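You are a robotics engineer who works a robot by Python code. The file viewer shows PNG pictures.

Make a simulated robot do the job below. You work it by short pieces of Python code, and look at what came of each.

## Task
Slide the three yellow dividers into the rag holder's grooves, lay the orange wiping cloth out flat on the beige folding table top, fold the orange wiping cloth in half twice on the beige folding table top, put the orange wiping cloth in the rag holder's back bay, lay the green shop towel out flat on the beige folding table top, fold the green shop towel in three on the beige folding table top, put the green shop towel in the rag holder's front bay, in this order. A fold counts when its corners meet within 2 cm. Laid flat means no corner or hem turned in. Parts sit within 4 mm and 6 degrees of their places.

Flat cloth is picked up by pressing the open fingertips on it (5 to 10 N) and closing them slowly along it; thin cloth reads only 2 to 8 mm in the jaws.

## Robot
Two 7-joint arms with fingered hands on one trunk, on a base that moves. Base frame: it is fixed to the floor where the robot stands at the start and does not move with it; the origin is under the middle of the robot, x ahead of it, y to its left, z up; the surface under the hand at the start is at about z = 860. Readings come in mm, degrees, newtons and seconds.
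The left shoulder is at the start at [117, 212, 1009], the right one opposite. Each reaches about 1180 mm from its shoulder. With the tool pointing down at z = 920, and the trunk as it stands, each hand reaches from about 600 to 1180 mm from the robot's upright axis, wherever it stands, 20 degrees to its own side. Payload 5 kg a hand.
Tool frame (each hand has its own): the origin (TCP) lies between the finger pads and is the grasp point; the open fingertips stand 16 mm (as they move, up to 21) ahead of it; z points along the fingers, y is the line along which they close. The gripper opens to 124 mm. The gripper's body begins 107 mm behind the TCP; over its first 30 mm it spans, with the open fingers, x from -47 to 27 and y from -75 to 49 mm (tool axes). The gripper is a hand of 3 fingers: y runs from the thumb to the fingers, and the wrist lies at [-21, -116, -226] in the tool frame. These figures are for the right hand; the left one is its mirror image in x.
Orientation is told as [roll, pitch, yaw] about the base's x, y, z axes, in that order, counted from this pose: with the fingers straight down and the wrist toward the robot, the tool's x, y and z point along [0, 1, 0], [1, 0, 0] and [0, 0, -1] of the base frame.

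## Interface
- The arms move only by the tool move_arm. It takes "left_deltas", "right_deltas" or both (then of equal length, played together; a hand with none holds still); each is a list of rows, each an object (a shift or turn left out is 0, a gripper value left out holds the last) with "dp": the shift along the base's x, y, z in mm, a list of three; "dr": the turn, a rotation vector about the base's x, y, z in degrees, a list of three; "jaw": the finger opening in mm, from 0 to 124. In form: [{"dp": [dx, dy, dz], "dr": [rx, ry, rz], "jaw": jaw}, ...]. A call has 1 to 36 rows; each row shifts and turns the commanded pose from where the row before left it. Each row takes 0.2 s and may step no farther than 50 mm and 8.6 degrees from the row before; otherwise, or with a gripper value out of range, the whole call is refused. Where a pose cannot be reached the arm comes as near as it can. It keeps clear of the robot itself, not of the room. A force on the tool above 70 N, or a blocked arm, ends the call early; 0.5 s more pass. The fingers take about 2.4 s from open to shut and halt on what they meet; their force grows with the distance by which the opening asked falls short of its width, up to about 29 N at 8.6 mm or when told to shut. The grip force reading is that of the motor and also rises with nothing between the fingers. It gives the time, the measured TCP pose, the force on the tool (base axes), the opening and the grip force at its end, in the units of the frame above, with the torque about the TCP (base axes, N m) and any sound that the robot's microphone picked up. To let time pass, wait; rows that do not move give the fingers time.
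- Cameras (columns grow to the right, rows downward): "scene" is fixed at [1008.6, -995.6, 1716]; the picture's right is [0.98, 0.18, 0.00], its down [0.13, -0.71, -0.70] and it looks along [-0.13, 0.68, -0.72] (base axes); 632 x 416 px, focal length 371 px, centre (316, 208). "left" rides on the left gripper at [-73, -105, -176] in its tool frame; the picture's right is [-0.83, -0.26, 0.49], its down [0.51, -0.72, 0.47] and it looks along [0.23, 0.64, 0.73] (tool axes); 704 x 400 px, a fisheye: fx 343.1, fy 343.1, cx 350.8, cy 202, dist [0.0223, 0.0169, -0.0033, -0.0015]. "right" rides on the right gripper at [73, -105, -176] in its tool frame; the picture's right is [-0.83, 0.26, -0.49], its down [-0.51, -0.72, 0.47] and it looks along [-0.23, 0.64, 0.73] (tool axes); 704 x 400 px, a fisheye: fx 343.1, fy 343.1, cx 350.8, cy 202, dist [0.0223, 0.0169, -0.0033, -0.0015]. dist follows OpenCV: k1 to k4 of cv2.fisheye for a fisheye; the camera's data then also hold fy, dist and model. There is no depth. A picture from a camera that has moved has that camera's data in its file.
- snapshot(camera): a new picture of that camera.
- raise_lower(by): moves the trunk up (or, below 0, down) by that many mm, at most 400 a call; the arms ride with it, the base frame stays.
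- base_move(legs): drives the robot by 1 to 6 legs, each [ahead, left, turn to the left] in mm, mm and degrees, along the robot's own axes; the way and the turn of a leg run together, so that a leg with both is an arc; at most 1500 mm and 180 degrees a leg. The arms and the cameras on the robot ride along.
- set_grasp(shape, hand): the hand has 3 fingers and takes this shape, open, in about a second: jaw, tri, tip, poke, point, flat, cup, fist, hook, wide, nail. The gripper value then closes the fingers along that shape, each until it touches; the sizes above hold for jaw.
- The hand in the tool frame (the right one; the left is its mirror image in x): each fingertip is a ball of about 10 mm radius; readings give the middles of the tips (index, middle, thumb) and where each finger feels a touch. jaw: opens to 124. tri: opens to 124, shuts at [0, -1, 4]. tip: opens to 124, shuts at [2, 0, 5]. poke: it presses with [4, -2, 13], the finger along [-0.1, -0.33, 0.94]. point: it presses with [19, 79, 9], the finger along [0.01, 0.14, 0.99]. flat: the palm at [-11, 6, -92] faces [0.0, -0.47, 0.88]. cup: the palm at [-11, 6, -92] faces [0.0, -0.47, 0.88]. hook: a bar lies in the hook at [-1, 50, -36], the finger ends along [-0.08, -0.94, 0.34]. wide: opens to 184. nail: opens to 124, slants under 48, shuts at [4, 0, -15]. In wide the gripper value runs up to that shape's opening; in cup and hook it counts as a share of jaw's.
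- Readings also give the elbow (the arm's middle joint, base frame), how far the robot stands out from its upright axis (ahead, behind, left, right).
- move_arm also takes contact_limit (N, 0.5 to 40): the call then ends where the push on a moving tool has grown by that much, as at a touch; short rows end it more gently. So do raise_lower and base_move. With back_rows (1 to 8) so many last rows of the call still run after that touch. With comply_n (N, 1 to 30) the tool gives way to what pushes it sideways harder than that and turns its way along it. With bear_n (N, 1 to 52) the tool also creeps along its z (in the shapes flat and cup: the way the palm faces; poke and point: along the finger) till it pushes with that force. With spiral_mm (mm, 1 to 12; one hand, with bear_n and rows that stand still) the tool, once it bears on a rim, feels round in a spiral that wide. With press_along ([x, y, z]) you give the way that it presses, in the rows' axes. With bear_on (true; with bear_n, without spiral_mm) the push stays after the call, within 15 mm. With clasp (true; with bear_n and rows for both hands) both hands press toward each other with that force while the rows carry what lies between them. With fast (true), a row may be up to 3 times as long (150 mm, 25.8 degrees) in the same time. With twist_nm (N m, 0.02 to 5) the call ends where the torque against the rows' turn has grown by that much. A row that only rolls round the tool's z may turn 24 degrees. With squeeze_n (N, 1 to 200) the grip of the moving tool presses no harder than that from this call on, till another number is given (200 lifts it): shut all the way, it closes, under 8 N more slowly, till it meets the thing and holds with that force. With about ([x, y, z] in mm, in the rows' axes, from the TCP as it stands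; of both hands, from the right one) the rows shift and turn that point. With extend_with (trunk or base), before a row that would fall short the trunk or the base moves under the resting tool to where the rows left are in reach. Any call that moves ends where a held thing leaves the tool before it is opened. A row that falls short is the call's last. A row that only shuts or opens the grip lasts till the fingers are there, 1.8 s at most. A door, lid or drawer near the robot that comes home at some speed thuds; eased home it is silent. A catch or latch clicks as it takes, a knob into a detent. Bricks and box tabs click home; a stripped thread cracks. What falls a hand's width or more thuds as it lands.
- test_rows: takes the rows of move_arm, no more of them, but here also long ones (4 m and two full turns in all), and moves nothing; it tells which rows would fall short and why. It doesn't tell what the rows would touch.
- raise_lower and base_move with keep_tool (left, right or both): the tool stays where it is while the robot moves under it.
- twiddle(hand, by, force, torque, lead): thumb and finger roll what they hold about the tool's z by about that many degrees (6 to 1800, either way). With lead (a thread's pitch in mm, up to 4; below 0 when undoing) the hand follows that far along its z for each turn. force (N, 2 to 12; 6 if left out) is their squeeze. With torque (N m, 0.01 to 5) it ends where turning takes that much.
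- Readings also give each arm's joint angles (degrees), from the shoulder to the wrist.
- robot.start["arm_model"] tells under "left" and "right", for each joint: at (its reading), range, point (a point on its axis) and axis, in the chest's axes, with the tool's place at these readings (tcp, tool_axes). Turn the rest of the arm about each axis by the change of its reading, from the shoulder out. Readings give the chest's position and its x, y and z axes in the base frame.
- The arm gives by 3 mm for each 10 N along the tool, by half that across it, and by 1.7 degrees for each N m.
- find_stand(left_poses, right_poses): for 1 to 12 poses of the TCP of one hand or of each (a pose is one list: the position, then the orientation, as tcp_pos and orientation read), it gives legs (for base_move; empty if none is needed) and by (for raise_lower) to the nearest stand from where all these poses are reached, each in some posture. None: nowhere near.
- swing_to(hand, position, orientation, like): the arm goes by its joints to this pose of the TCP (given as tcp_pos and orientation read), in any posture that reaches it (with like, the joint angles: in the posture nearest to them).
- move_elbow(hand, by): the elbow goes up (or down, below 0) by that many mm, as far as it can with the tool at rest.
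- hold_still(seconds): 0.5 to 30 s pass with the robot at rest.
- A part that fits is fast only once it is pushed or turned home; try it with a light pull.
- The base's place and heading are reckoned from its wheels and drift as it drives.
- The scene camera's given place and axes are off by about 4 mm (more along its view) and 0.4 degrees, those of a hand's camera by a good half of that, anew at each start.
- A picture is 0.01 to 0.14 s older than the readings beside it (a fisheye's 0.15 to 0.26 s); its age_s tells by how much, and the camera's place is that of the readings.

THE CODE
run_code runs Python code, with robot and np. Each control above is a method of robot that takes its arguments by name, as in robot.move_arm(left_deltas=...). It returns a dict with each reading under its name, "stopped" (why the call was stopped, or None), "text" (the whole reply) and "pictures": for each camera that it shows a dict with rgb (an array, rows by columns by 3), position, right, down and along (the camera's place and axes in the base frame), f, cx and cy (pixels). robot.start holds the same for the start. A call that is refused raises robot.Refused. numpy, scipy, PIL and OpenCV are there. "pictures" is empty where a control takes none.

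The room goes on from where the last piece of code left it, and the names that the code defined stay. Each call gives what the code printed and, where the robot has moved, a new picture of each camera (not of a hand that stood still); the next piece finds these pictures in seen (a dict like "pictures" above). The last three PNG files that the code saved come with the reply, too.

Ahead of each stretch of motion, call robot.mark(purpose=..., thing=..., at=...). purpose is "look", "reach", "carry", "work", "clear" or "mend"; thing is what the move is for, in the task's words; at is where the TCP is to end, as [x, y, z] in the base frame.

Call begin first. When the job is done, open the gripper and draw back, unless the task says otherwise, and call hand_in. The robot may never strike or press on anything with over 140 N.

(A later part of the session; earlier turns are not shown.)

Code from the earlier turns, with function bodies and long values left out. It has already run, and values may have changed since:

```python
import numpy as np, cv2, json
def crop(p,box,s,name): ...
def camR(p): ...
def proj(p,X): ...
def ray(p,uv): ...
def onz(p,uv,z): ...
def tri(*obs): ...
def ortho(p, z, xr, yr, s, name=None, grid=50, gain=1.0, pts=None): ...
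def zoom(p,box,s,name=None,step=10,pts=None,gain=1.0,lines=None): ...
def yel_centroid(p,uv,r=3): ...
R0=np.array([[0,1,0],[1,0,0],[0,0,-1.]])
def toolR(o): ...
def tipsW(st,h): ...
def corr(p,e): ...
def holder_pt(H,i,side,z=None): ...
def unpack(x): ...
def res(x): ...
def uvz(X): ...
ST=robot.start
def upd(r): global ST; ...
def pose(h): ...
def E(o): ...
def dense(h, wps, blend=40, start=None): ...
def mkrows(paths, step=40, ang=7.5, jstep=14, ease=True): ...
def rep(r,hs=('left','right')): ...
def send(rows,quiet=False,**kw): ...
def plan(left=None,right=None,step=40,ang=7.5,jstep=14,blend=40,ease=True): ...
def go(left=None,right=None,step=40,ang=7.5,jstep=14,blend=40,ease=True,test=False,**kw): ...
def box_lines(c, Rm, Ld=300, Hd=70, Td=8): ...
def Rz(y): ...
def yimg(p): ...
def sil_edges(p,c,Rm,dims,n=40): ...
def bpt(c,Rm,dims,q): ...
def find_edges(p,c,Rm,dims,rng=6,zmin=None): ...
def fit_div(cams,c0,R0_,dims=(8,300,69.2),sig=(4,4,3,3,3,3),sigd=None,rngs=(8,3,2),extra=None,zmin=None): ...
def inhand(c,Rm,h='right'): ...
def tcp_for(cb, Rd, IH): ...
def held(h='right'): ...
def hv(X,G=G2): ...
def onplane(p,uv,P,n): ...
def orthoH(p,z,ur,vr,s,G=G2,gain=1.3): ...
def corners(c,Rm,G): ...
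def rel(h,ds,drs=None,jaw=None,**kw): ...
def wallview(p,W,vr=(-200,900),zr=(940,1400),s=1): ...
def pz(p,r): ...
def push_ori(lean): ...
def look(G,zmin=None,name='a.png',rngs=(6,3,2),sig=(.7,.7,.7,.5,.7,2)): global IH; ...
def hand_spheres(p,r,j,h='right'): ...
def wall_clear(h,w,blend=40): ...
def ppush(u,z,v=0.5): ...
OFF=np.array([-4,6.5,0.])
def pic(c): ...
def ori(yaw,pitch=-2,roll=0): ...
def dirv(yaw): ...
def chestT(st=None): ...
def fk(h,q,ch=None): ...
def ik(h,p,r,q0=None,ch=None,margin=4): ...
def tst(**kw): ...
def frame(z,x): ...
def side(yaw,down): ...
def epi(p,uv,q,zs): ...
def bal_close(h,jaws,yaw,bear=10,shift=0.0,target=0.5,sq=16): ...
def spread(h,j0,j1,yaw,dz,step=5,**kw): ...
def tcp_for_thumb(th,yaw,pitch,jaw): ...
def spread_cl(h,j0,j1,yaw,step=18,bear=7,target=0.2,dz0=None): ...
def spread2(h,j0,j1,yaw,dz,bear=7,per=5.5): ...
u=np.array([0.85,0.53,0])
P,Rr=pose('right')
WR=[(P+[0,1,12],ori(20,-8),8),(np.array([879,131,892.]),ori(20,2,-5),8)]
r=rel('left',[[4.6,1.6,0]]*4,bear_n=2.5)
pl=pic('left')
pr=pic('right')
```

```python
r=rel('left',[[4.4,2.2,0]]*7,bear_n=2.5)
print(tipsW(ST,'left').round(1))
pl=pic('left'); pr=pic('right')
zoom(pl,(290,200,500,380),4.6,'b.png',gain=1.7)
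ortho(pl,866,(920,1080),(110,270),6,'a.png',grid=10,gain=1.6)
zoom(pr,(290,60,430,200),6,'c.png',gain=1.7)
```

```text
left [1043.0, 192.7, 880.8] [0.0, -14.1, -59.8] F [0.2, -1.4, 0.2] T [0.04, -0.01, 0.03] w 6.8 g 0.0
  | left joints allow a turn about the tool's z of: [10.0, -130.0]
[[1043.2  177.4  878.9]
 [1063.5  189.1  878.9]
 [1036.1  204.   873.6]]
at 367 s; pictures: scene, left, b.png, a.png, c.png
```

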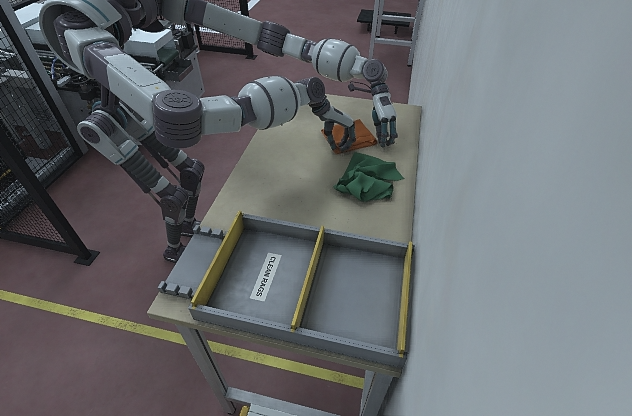

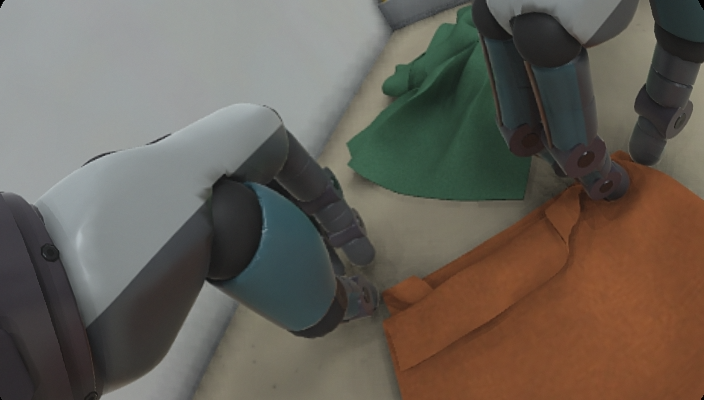

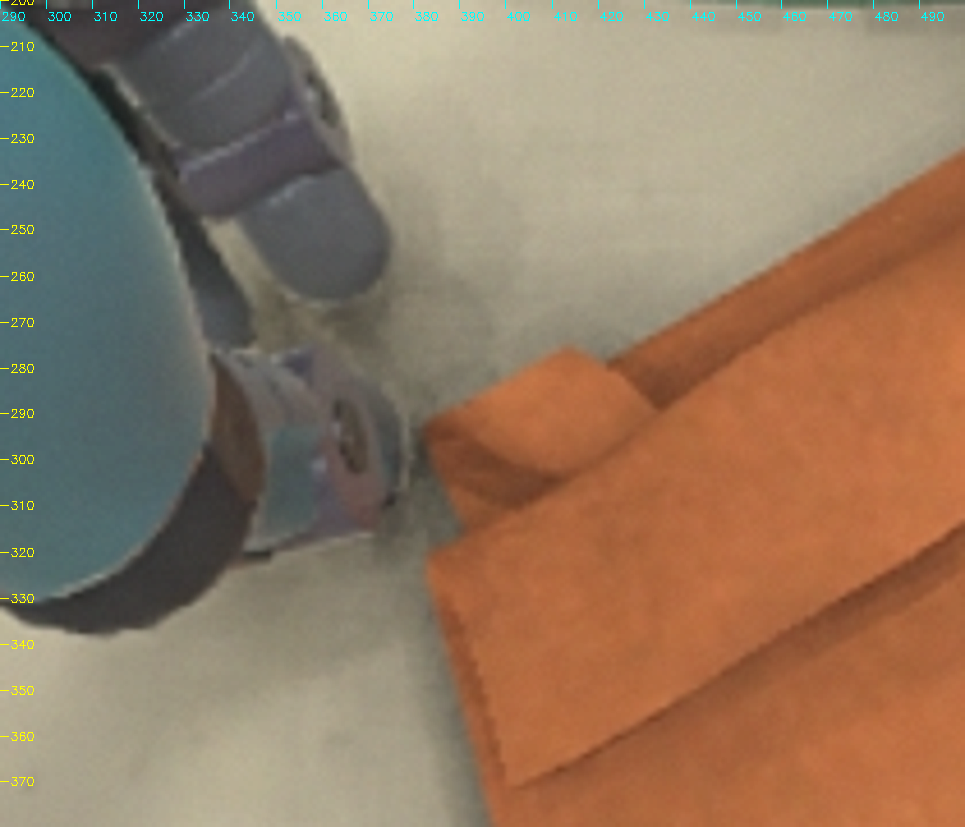

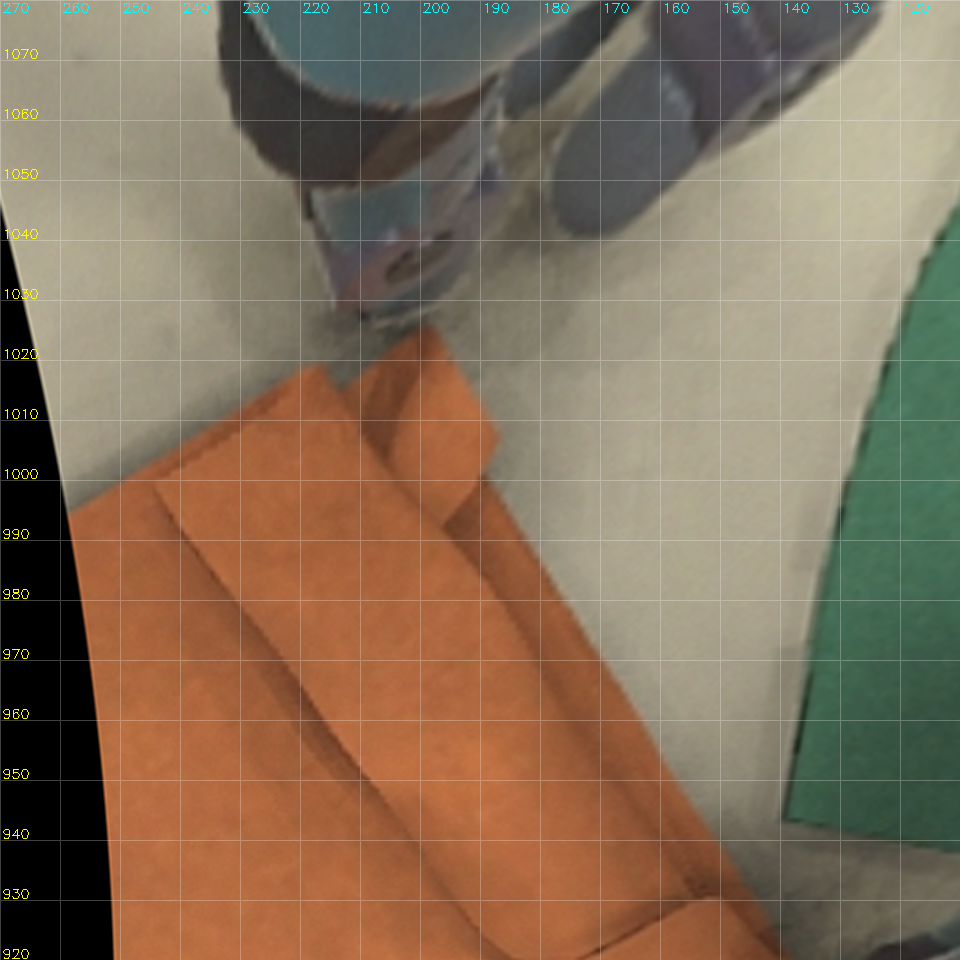

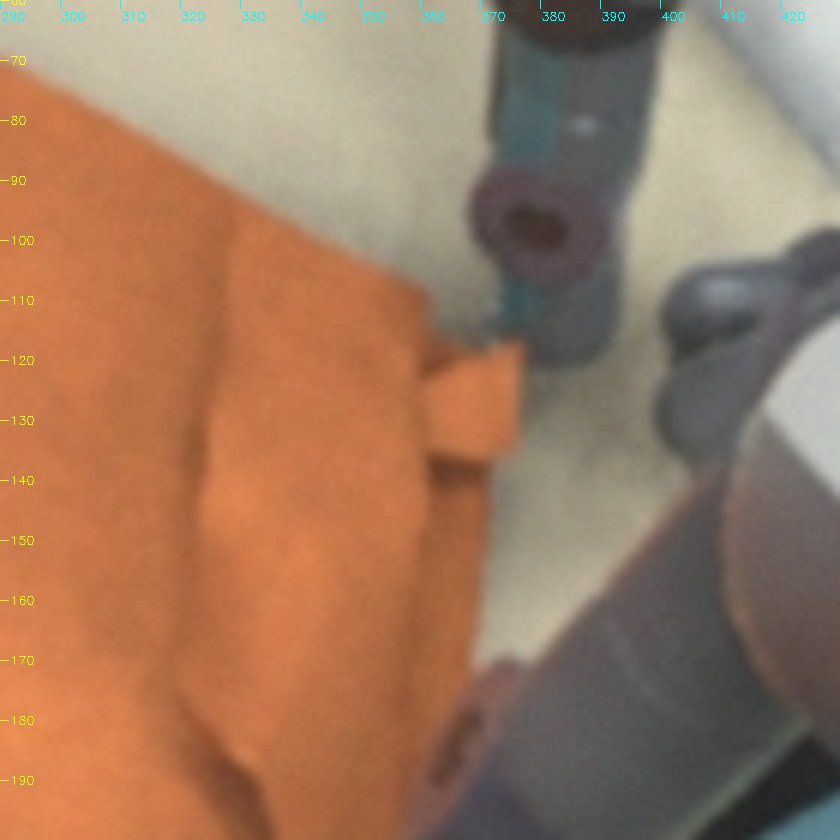

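```python
PL,_=pose('left'); PR,_=pose('right')
pL=tcp_for_thumb(np.array([945,316,890.]),-68,-20,8); pR=tcp_for_thumb(np.array([989,231,892.]),20,-14,8); print(pL,pR)
WL=[(PL+[-4,2,28],ori(-60,-14),8),(np.array([985,280,925.]),ori(-66,-19),8),(pL+[0,0,12],ori(-68,-20),8),(pL,ori(-68,-20),8)]
WR=[(PR+[0,0,25],ori(20,-2,-3),8),(np.array([900,140,920.]),ori(20,-8),8),(np.array([985,205,925.]),ori(20,-14),8),(pR,ori(20,-14),8)]
r=tst(left=WL,right=WR,step=28,blend=14)
if 'every row' in r['text']:
    robot.mark(purpose='mend',thing='orange wiping cloth',at=[round(v) for v in pR])
    r=go(left=WL,step=28,blend=14)
    r=robot.move_arm(left_deltas=[{'dp':[0,0,-6]},{'dp':[0,0,-4]},{'dp':[0,0,0]},{'dp':[0,0,0]}],bear_n=8,bear_on=True,press_along=[0,0,-1]); upd(r); rep(r,['left']); print(tipsW(ST,'left').round(1),ST['left_elbow'])
    pl=pic('left'); pr=pic('right')
    ortho(pl,868,(840,1060),(110,360),4,'a.png',grid=10,gain=1.6)
    ortho(pr,868,(840,1060),(110,360),4,'b.png',grid=10,gain=1.6)
```

```text
[949.74 304.26 899.08] [1001.72  235.63  899.7 ]
12 rows: every row is in reach
left [948.1, 303.3, 899.3] [0.1, -19.7, -68.2] F [0.2, 0.2, -0.2] T [0.02, -0.03, -0.02] w 6.8 g 0.1
  | left joints allow a turn about the tool's z of: [60.0, -220.0]
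left [947.8, 303.7, 883.9] [0.1, -19.7, -68.2] F [-0.8, 0.9, 7.1] T [0.11, 0.08, 0.01] w 6.4 g 0.1
  | left joints allow a turn about the tool's z of: [60.0, -220.0]
[[945.9 288.4 883.3]
 [967.6 297.1 883.3]
 [943.1 312.8 876.9]] [481.5, 631.3, 1053.8]
at 370 s; pictures: scene, left, a.png, b.png
```

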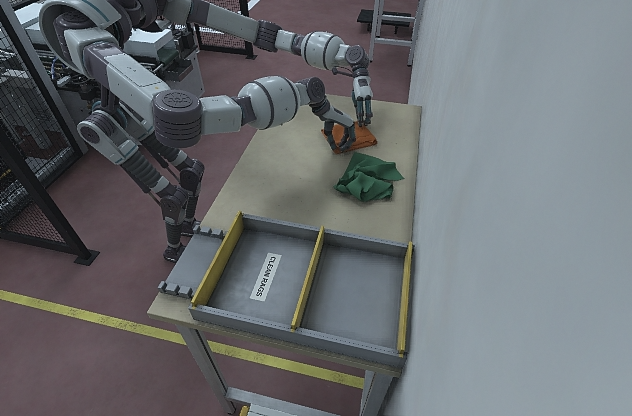

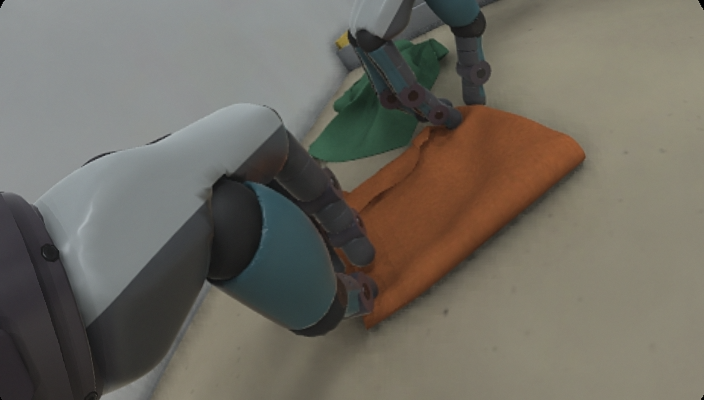

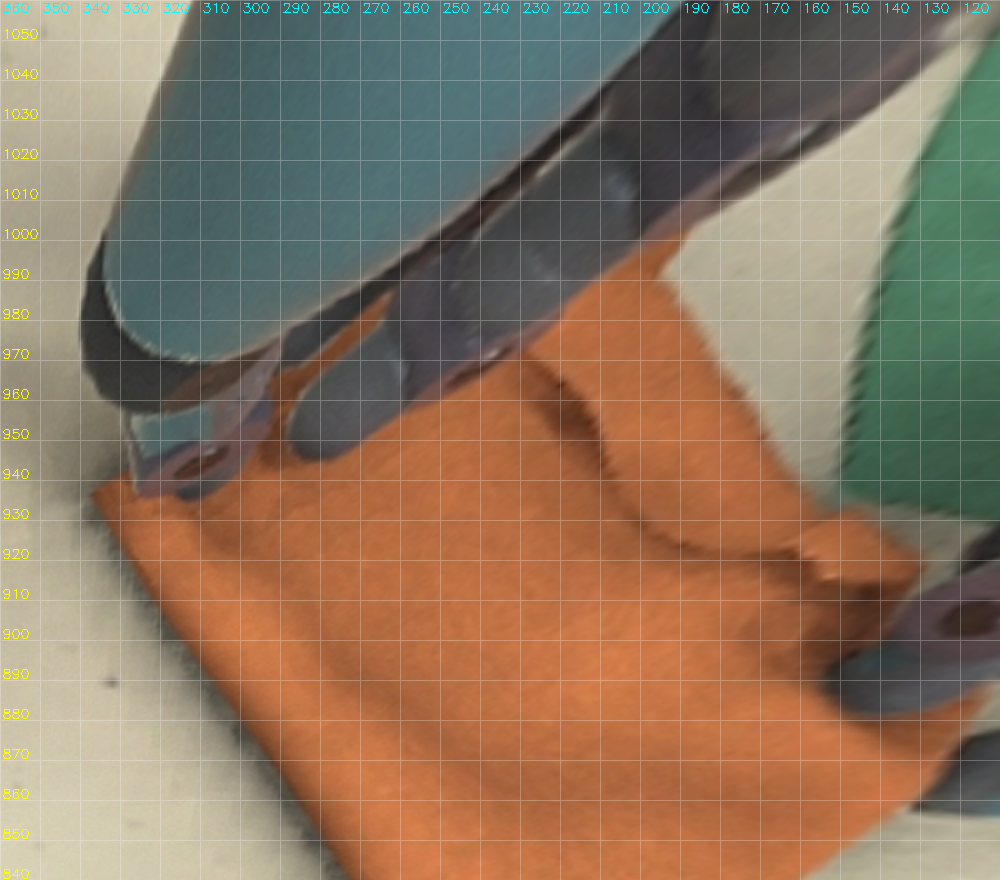

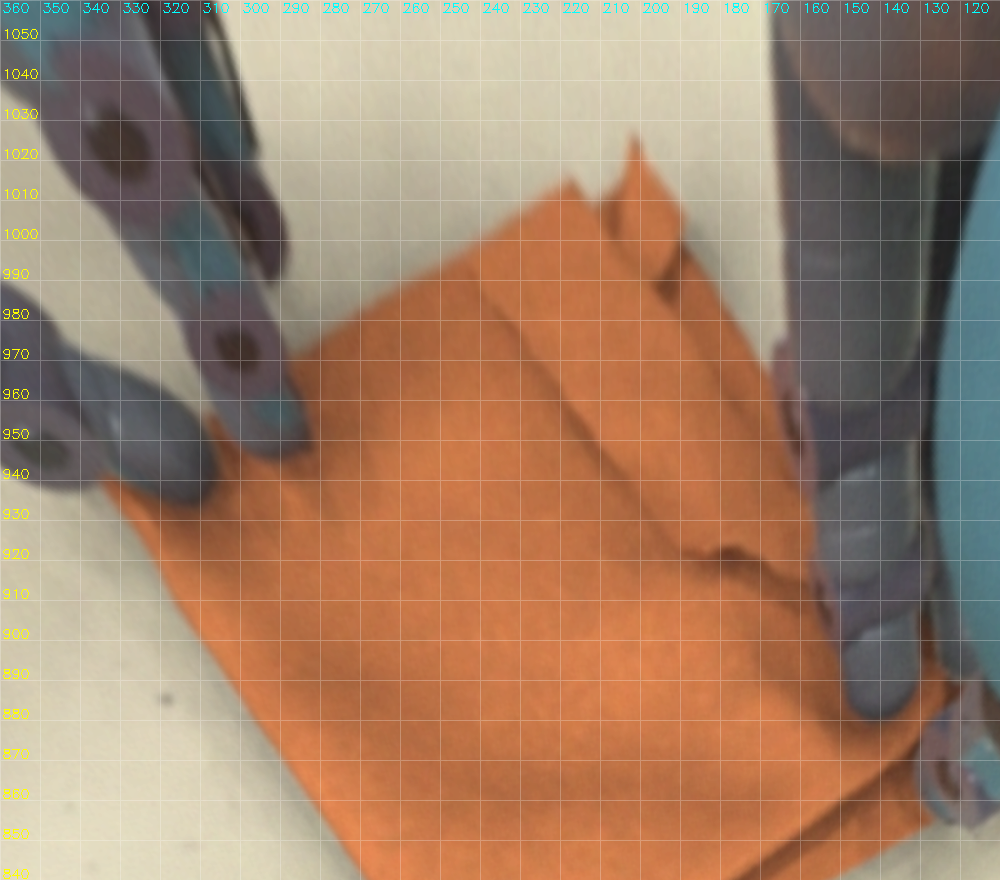

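```python
PR,_=pose('right'); pR=tcp_for_thumb(np.array([984,230,893.]),20,-14,8)
WR=[(PR+[0,0,25],ori(20,-2,-3),8),(np.array([905,145,920.]),ori(20,-8),8),(np.array([980,210,922.]),ori(20,-14),8),(pR,ori(20,-14),8)]
r=tst(right=WR,step=28,blend=14)
if 'every row' in r['text']:
    r=go(right=WR,step=28,blend=14); print(tipsW(ST,'right').round(1),ST['right_elbow'])
    pl=pic('left'); pr=pic('right')
    ortho(pr,870,(900,1060),(130,330),5,'b.png',grid=10,gain=1.6)
```

```text
9 rows: every row is in reach
right [996.5, 233.6, 894.7] [0.2, -13.5, 20.1] F [0.4, 0.0, -0.3] T [-0.02, 0.0, 0.03] w 9.4 g 0.0
  | right joints allow a turn about the tool's z of: [120.0, -20.0]
[[1007.3  246.4  893.1]
 [1016.1  223.6  893.5]
 [ 983.   229.7  888.1]] [549.2, -163.3, 1156.0]
at 373 s; pictures: scene, right, b.png
```

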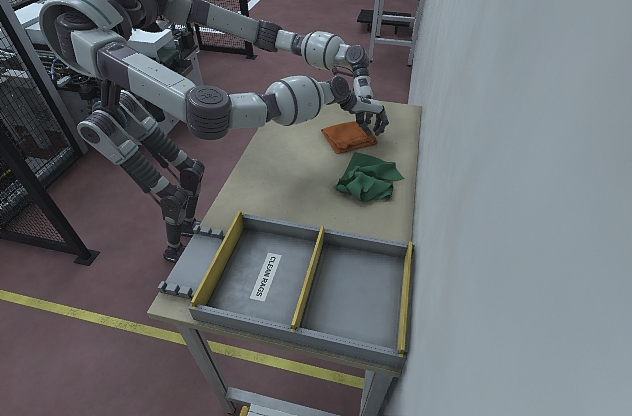

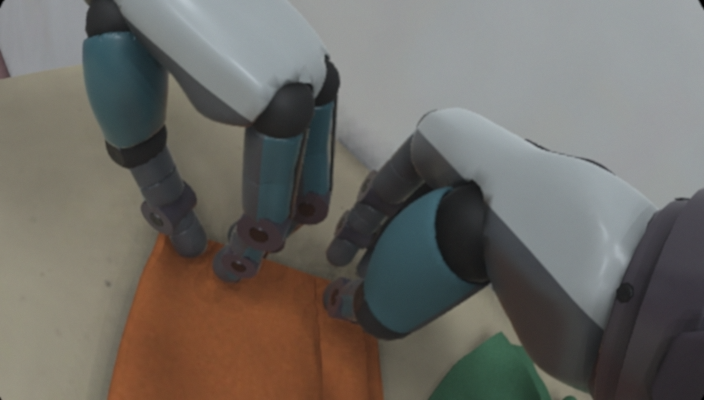

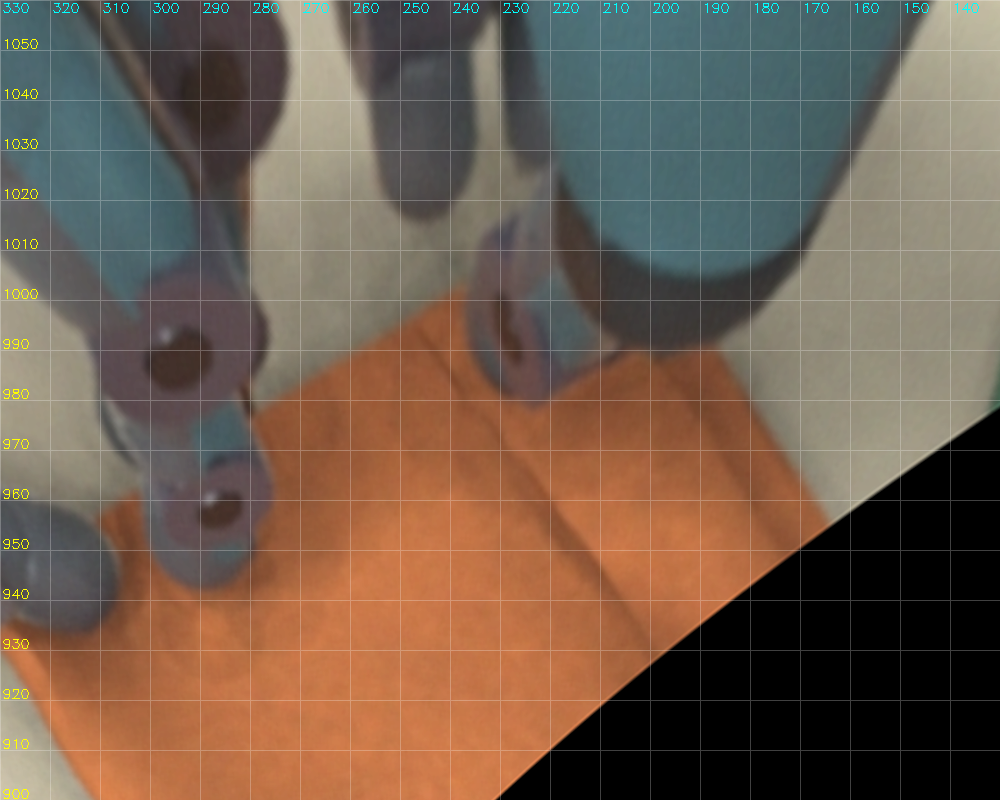

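```python
r=rel('right',[[0,0,-6],[0,0,-3],[0,0,0],[0,0,0]],bear_n=2.5,press_along=[0,0,-1],quiet=True); print(tipsW(ST,'right')[2].round(1),r['right_force'])
u=np.array([0.52,-0.85,0])
r=rel('right',[(u*5).tolist()]*7,bear_n=2.5,press_along=[0,0,-1])
print(tipsW(ST,'right').round(1))
pl=pic('left'); pr=pic('right')
ortho(pr,868,(900,1060),(130,330),5,'b.png',grid=10,gain=1.6)
zoom(pl,(290,110,480,290),5,'a.png',gain=1.7)
```

```text
[983.6 228.2 878.3] [-0.7, -0.9, 4.5]
right [1015.2, 204.7, 885.3] [0.4, -13.4, 20.0] F [-1.6, 0.9, 2.8] T [0.01, 0.05, -0.03] w 8.4 g 0.0
  | right joints allow a turn about the tool's z of: [110.0, -20.0]
[[1026.   217.5  883.7]
 [1034.8  194.6  884. ]
 [1002.5  199.1  878.6]]
at 376 s; pictures: scene, right, b.png, a.png
```

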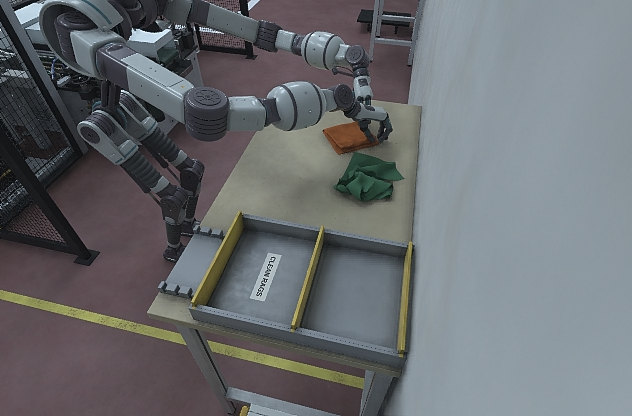

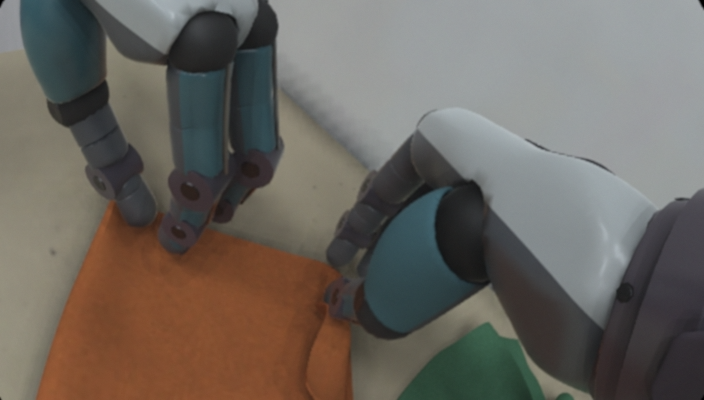

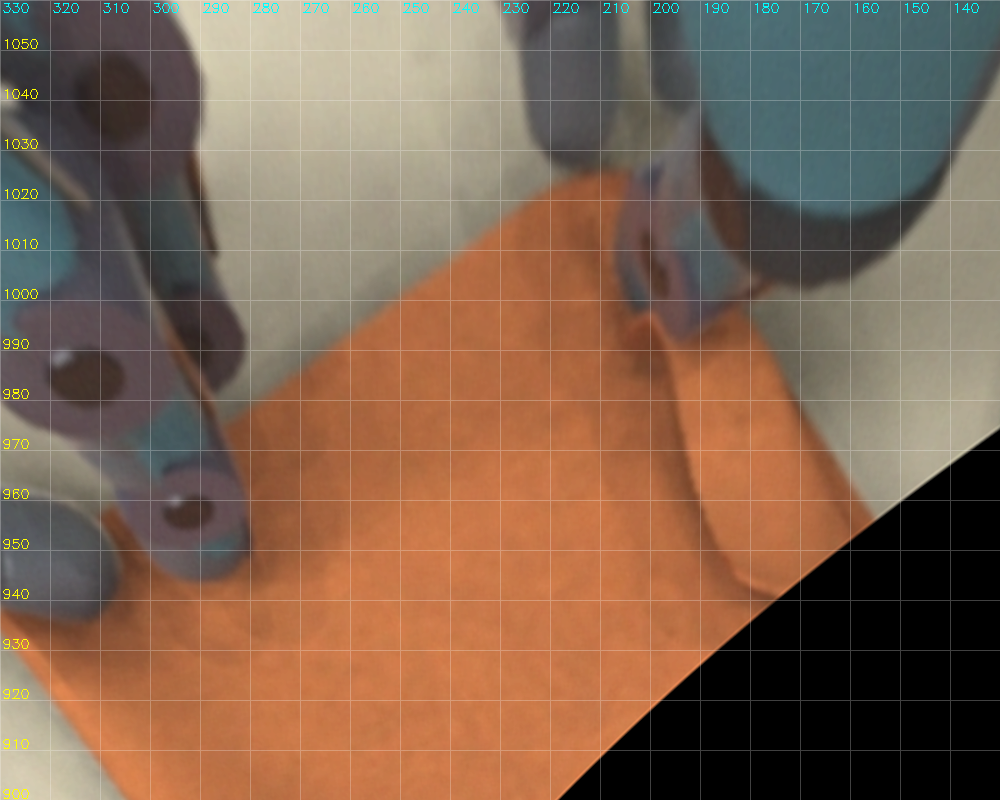

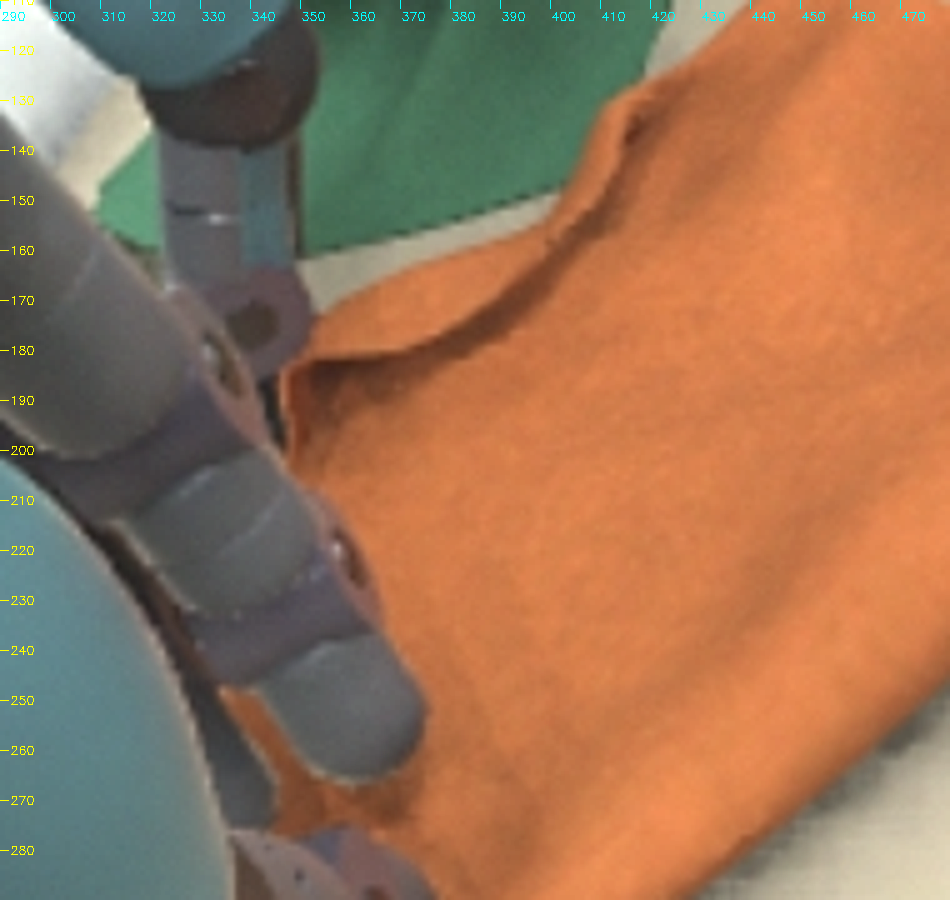

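```python
u=np.array([0.50,-0.86,0])
r=rel('right',[(u*5).tolist()]*7,bear_n=2.5,press_along=[0,0,-1])
print(tipsW(ST,'right').round(1))
pl=pic('left'); pr=pic('right')
ortho(pr,866,(900,1060),(130,330),5,'b.png',grid=10,gain=1.6)
zoom(pl,(290,90,480,290),4.6,'a.png',gain=1.7)
zoom(pic('scene'),(315,105,405,165),11,'c.png',gain=1.4)
```

```text
right [1034.3, 173.4, 882.0] [0.3, -13.6, 20.0] F [0.0, 0.3, -0.6] T [-0.01, 0.0, 0.01] w 7.2 g 0.1
  | right joints allow a turn about the tool's z of: [110.0, -10.0]
[[1045.2  186.2  880.4]
 [1053.9  163.3  880.8]
 [1021.   168.8  875. ]]
at 378 s; pictures: scene, right, b.png, a.png, c.png
```

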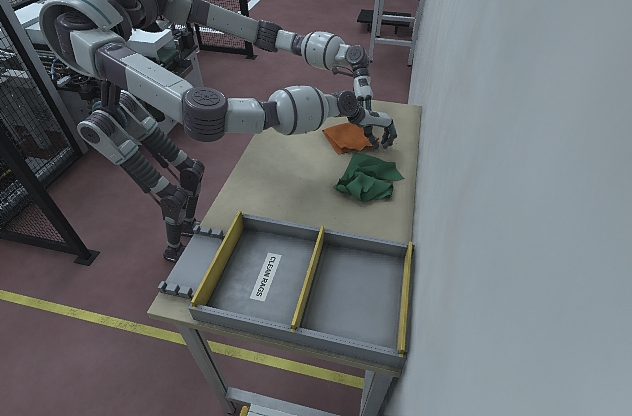

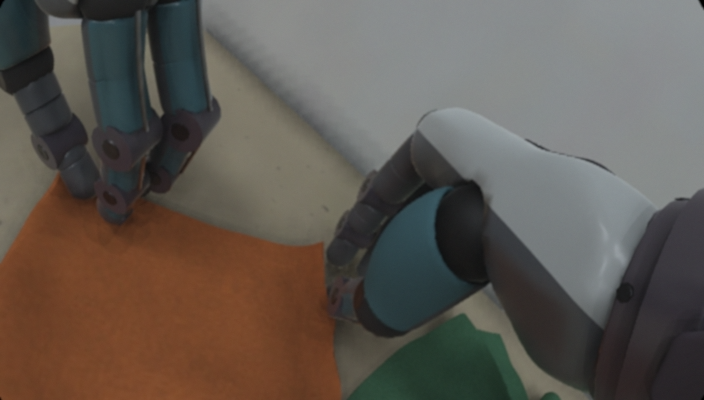

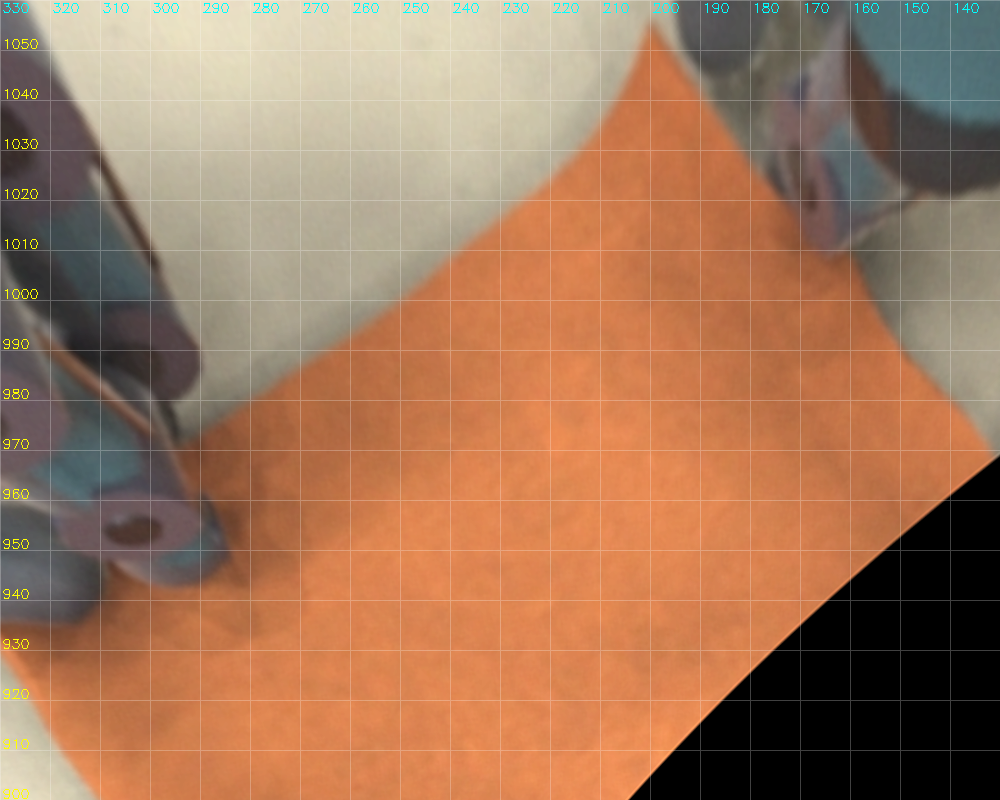

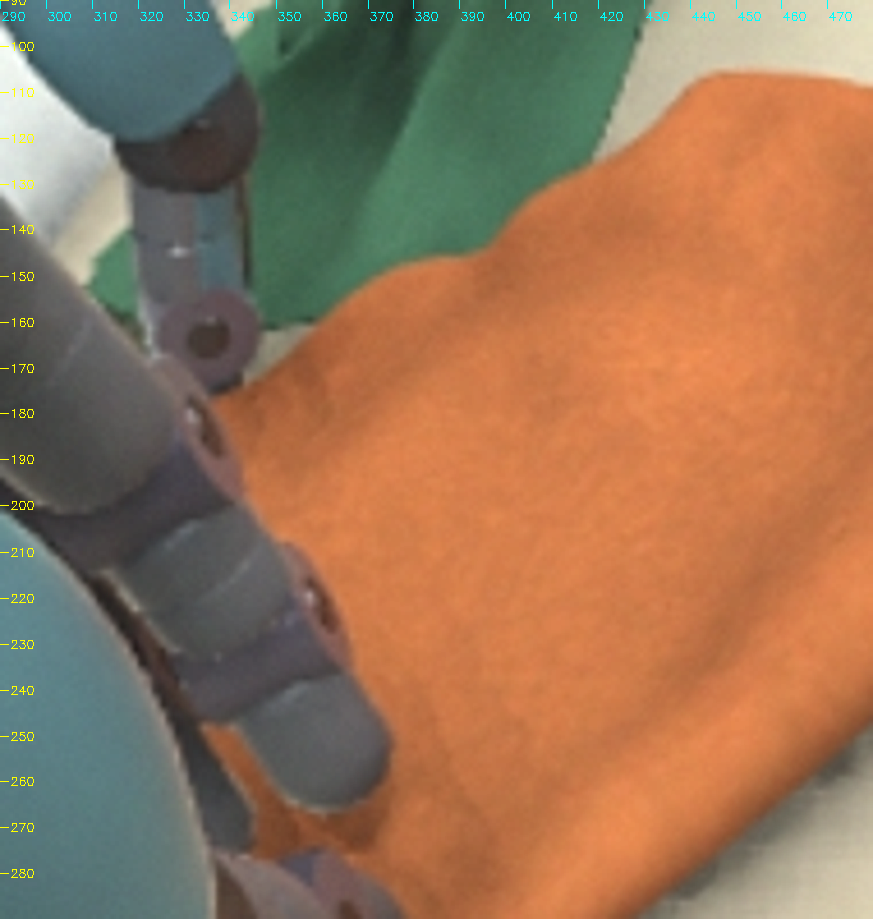

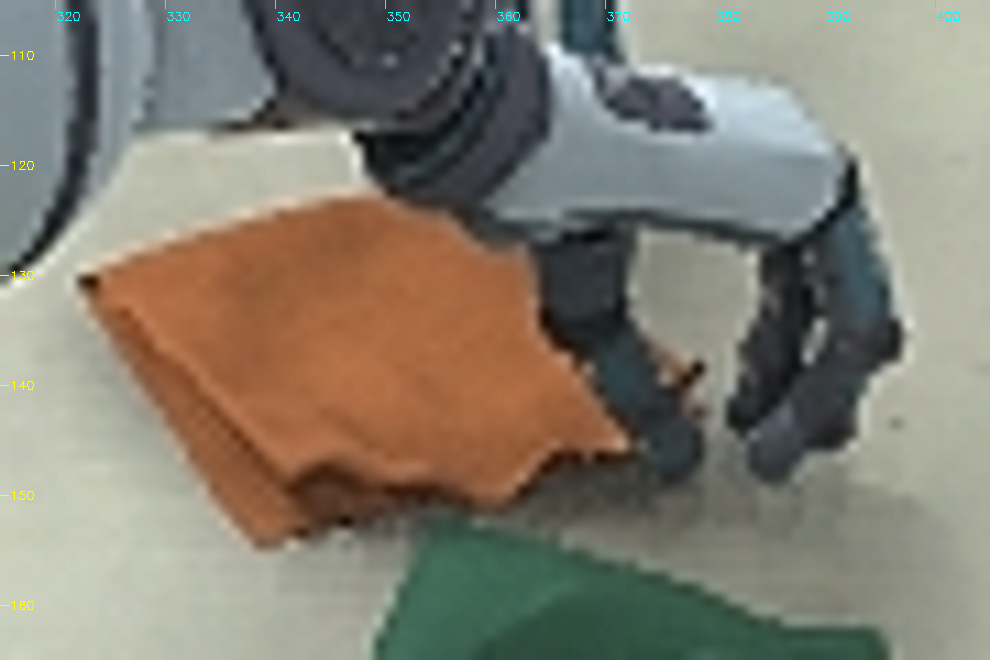

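```python
ps=pic('scene')
for uv,z in [((338,154.7),862),((341,148.5),872),((322.5,131),868),((360.5,150.5),866)]: print(uv,(onz(ps,uv,z)[:2]+OFF[:2]).round(0))
PR,_=pose('right')
WR=[(PR+[0,0,35],ori(20,-14),8),(np.array([950,110,945.]),ori(15,-14),8),(np.array([895,75,925.]),ori(10,-14),8)]
r=tst(right=WR,step=30,blend=20)
if 'every row' in r['text']:
    robot.mark(purpose='mend',thing='orange wiping cloth',at=[885,115,882])
    r=go(right=WR,step=30,blend=20); print(tipsW(ST,'right').round(1),ST['right_elbow'])
    pl=pic('left'); pr=pic('right')
    zoom(pr,(60,60,340,340),3.5,'a.png',gain=1.6)
    ortho(pr,866,(770,1070),(70,360),3.2,'b.png',grid=20,gain=1.5)
    zoom(pic('scene'),(315,105,405,165),11,'c.png',gain=1.4)
```

```text
(338, 154.7) [878. 110.]
(341, 148.5) [885. 136.]
(322.5, 131) [797. 240.]
(360.5, 150.5) [958. 146.]
9 rows: every row is in reach
right [891.7, 74.8, 926.6] [-0.3, -14.0, 9.9] F [1.3, 0.2, -0.6] T [0.0, 0.0, 0.0] w 7.3 g 0.0
  | right joints allow a turn about the tool's z of: [350.0, -30.0]
[[904.7  85.5 925. ]
 [909.2  61.4 925.7]
 [877.9  72.6 919.5]] [461.6, -317.5, 1171.5]
at 380 s; pictures: scene, right, a.png, b.png, c.png
```

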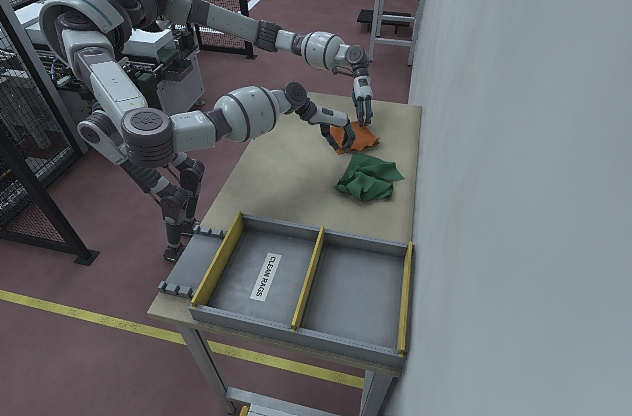

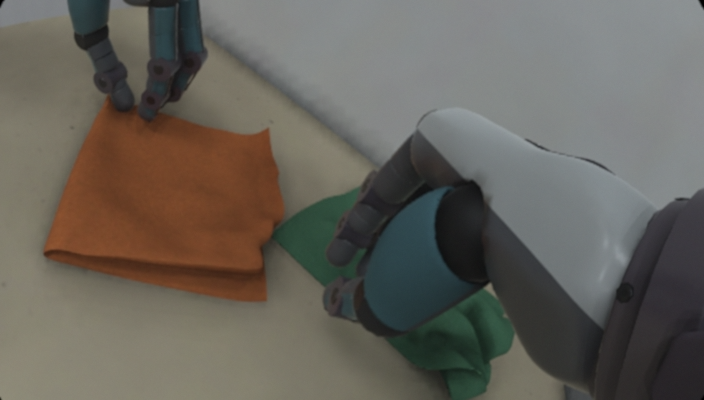

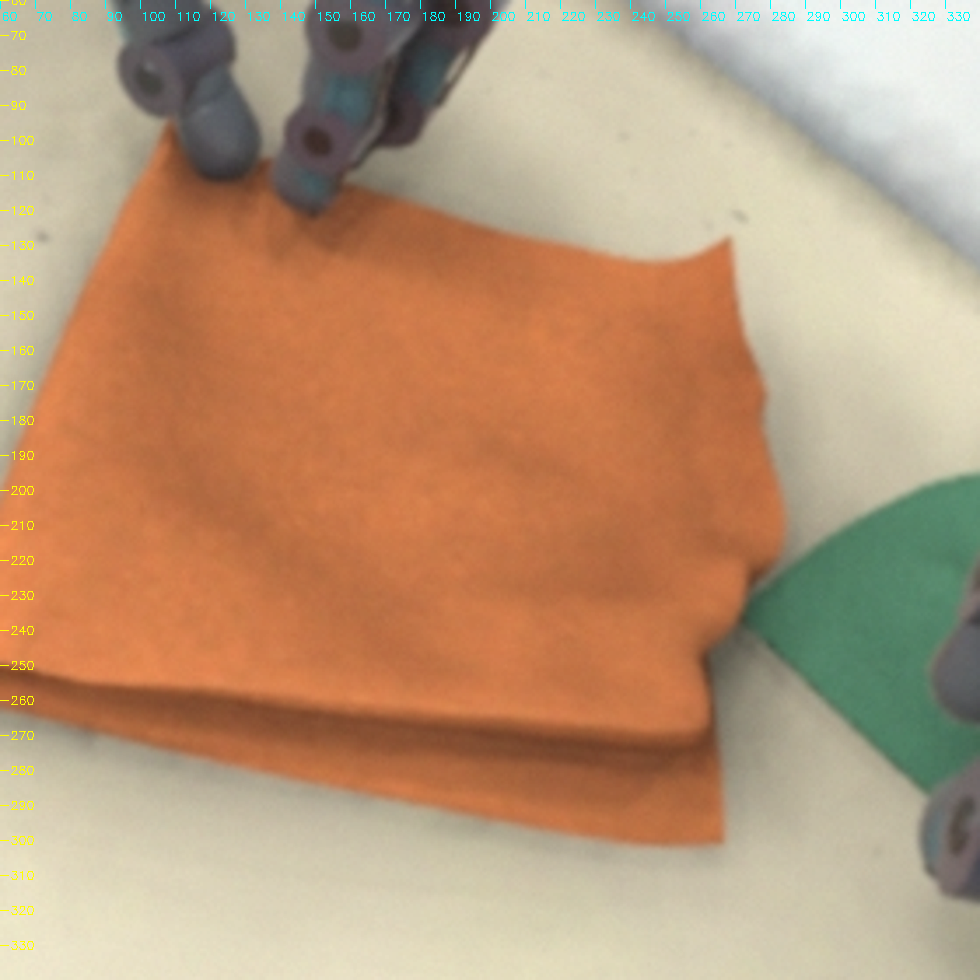

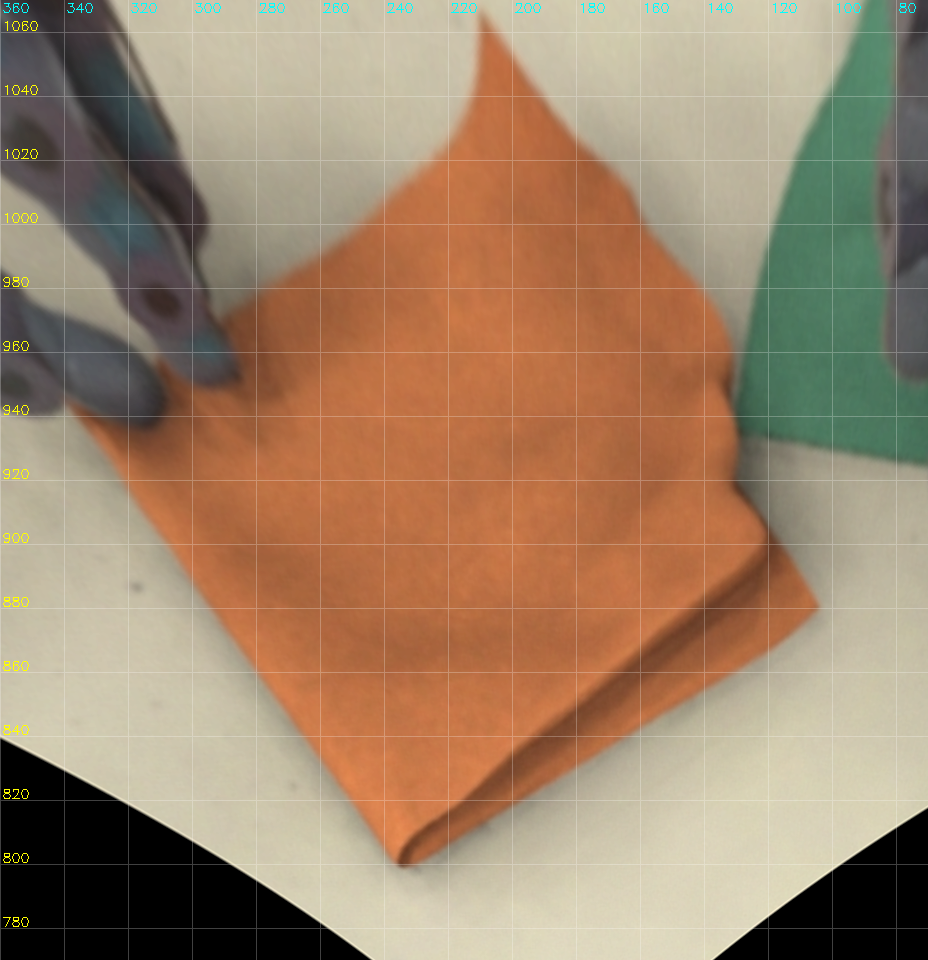

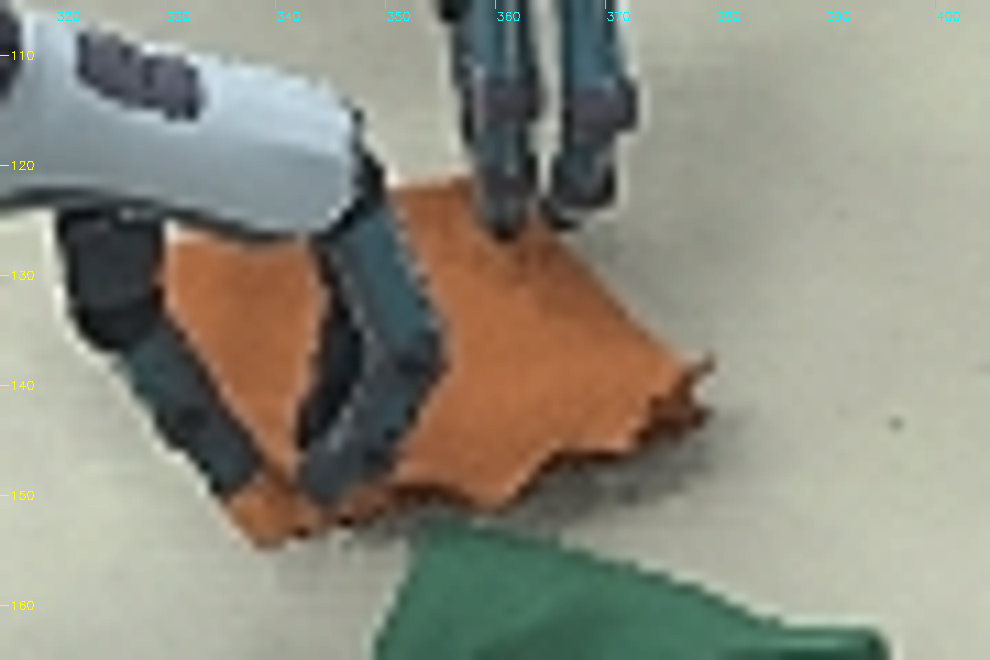

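```python
print(pr['position'])
print('top end',tri((pr,(259,269)),(ps,(341.3,148.3))), tri((pr,(259,269)),(pl,(448,106))))
for uv in [(266,301),(263,272),(230,299),(200,294),(150,283),(100,271)]: print('base',uv,onz(pr,uv,862.5).round(0))
for uv in [(259,270),(230,269),(200,266),(150,261),(100,256)]: print('top',uv,onz(pr,uv,874).round(0),onz(pr,uv,880).round(0))
zoom(pl,(380,80,620,260),4,'a.png',gain=1.7)
```

```text
[ 737.73  121.45 1072.92]
top end (array([890.77, 121.95, 878.2 ]), [0.7, 0.1]) (array([892.25, 121.61, 877.42]), [1.5, 1.2])
base (266, 301) [882. 104. 862.]
base (263, 272) [902. 118. 862.]
base (230, 299) [865. 126. 862.]
base (200, 294) [854. 144. 862.]
base (150, 283) [837. 174. 862.]
base (100, 271) [820. 203. 862.]
top (259, 270) [893. 121. 874.] [888. 121. 880.]
top (230, 269) [878. 138. 874.] [874. 137. 880.]
top (200, 266) [865. 155. 874.] [861. 154. 880.]
top (150, 261) [843. 181. 874.] [840. 179. 880.]
top (100, 256) [822. 206. 874.] [820. 203. 880.]
at 380 s; pictures: a.png
```

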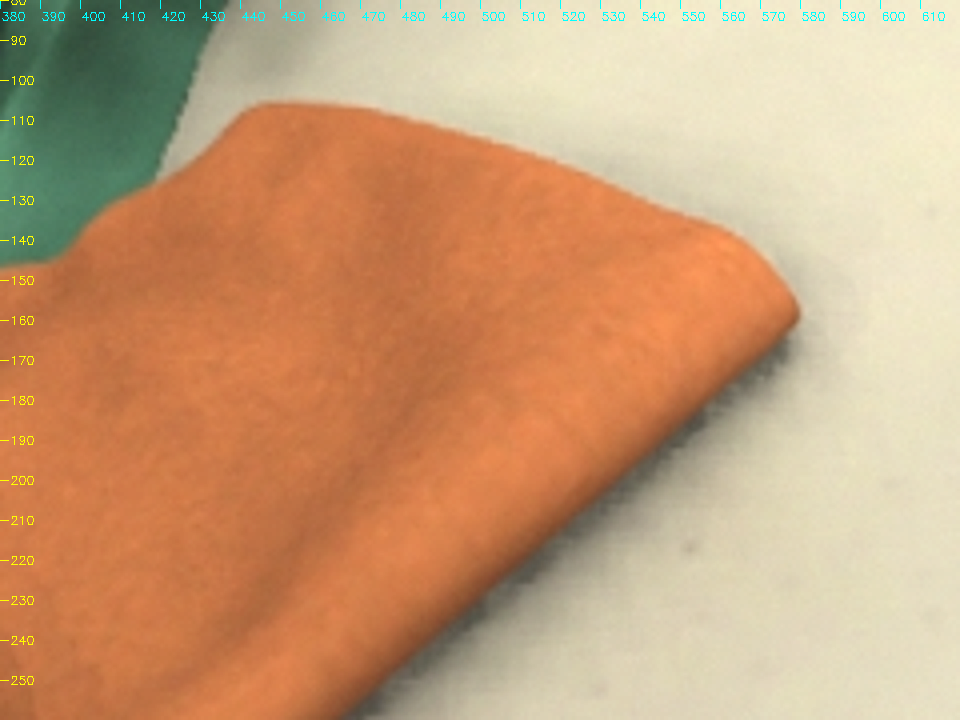

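```python
def tcp_th(th,o,jaw):
    Rm=o.as_matrix()@R0
    return np.array(th,float)-Rm@np.array([0,-(jaw/2+10),4.0])
def handpts(h,P,o,jaw):
    Rm=o.as_matrix()@R0; s=1 if h=='right' else -1; g=jaw/2+10
    pts=[((0,-g,4),10),((8*s,g,5),10),((-16*s,g,5),10),((0,-g-14,-18),12),((0,-min(72,g+40),-55),16),((0,-60,-95),24),
         ((8*s,g+18,-10),11),((-16*s,g+18,-10),11),((10*s,min(80,g+36),-42),13),((-20*s,min(80,g+36),-42),13),((10*s,42,-90),15),((-22*s,42,-90),15),
         ((-8*s,10,-120),36),((-10*s,-40,-140),38),((-18*s,-80,-185),42),((-21*s,-116,-226),50),((73*s,-105,-176),26),((40*s,-105,-185),15)]
    return [(P+Rm@np.array(p,float),r_) for p,r_ in pts]
def gap(L,R_):
    return min((np.linalg.norm(p-q)-a-b,i,j) for i,(p,a) in enumerate(handpts('left',*L)) for j,(q,b) in enumerate(handpts('right',*R_)))
oR=ori(20,-16,22); oL=ori(-50,-18,-8)
pR=tcp_th([883,115,873],oR,44); pL=tcp_th([852,186,876],oL,8)
print(pR,pL,gap((pL,oL,8),(pR,oR,44)))
print([p.round(0) for p,_ in handpts('right',pR,oR,44)[:3]],[p.round(0) for p,_ in handpts('left',pL,oL,8)[:3]])
PL,_=pose('left'); PR,_=pose('right')
WR=[(pR+[-4,-12,24],oR,44),(pR+[-1,-2,9],oR,44)]
WL=[(PL+[0,0,30],ori(-66,-20),8),(np.array([880,225,925.]),oL,8),(pL+[0,0,16],oL,8)]
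r=tst(left=WL,right=WR,step=25,blend=12)
```

```text
[911.46 123.76 885.39] [860.2  177.1  884.09] (np.float64(28.81672543942701), 6, 0)
[array([883., 115., 873.]), array([938., 143., 893.]), array([948., 123., 884.])] [array([852., 186., 876.]), array([863., 160., 885.]), array([882., 175., 882.])]
Traceback (most recent call last):
  File "code199", line 19, in <module>
    r=tst(left=WL,right=WR,step=25,blend=12)
  File "code58", line 22, in tst
    rows=plan(**kw); r=robot.test_rows(**{a:b[:36] for a,b in rows.items()}); print(len(next(iter(rows.values()))),'rows:',r['text'].split('\n')[0][:260]); return r
  File "code9", line 62, in plan
    return mkrows(paths,step,ang,jstep,ease)
  File "code9", line 31, in mkrows
    c=np.maximum(c,np.maximum.reduce([np.linalg.norm(np.diff(P,axis=0),axis=1)/step,np.degrees((Rr[1:]*Rr[:-1].inv()).magnitude())/ang,np.abs(np.diff(J))/jstep]))
ValueError: operands could not be broadcast together with shapes (600,) (400,)
at 380 s; pictures: none, as the robot has not moved
```

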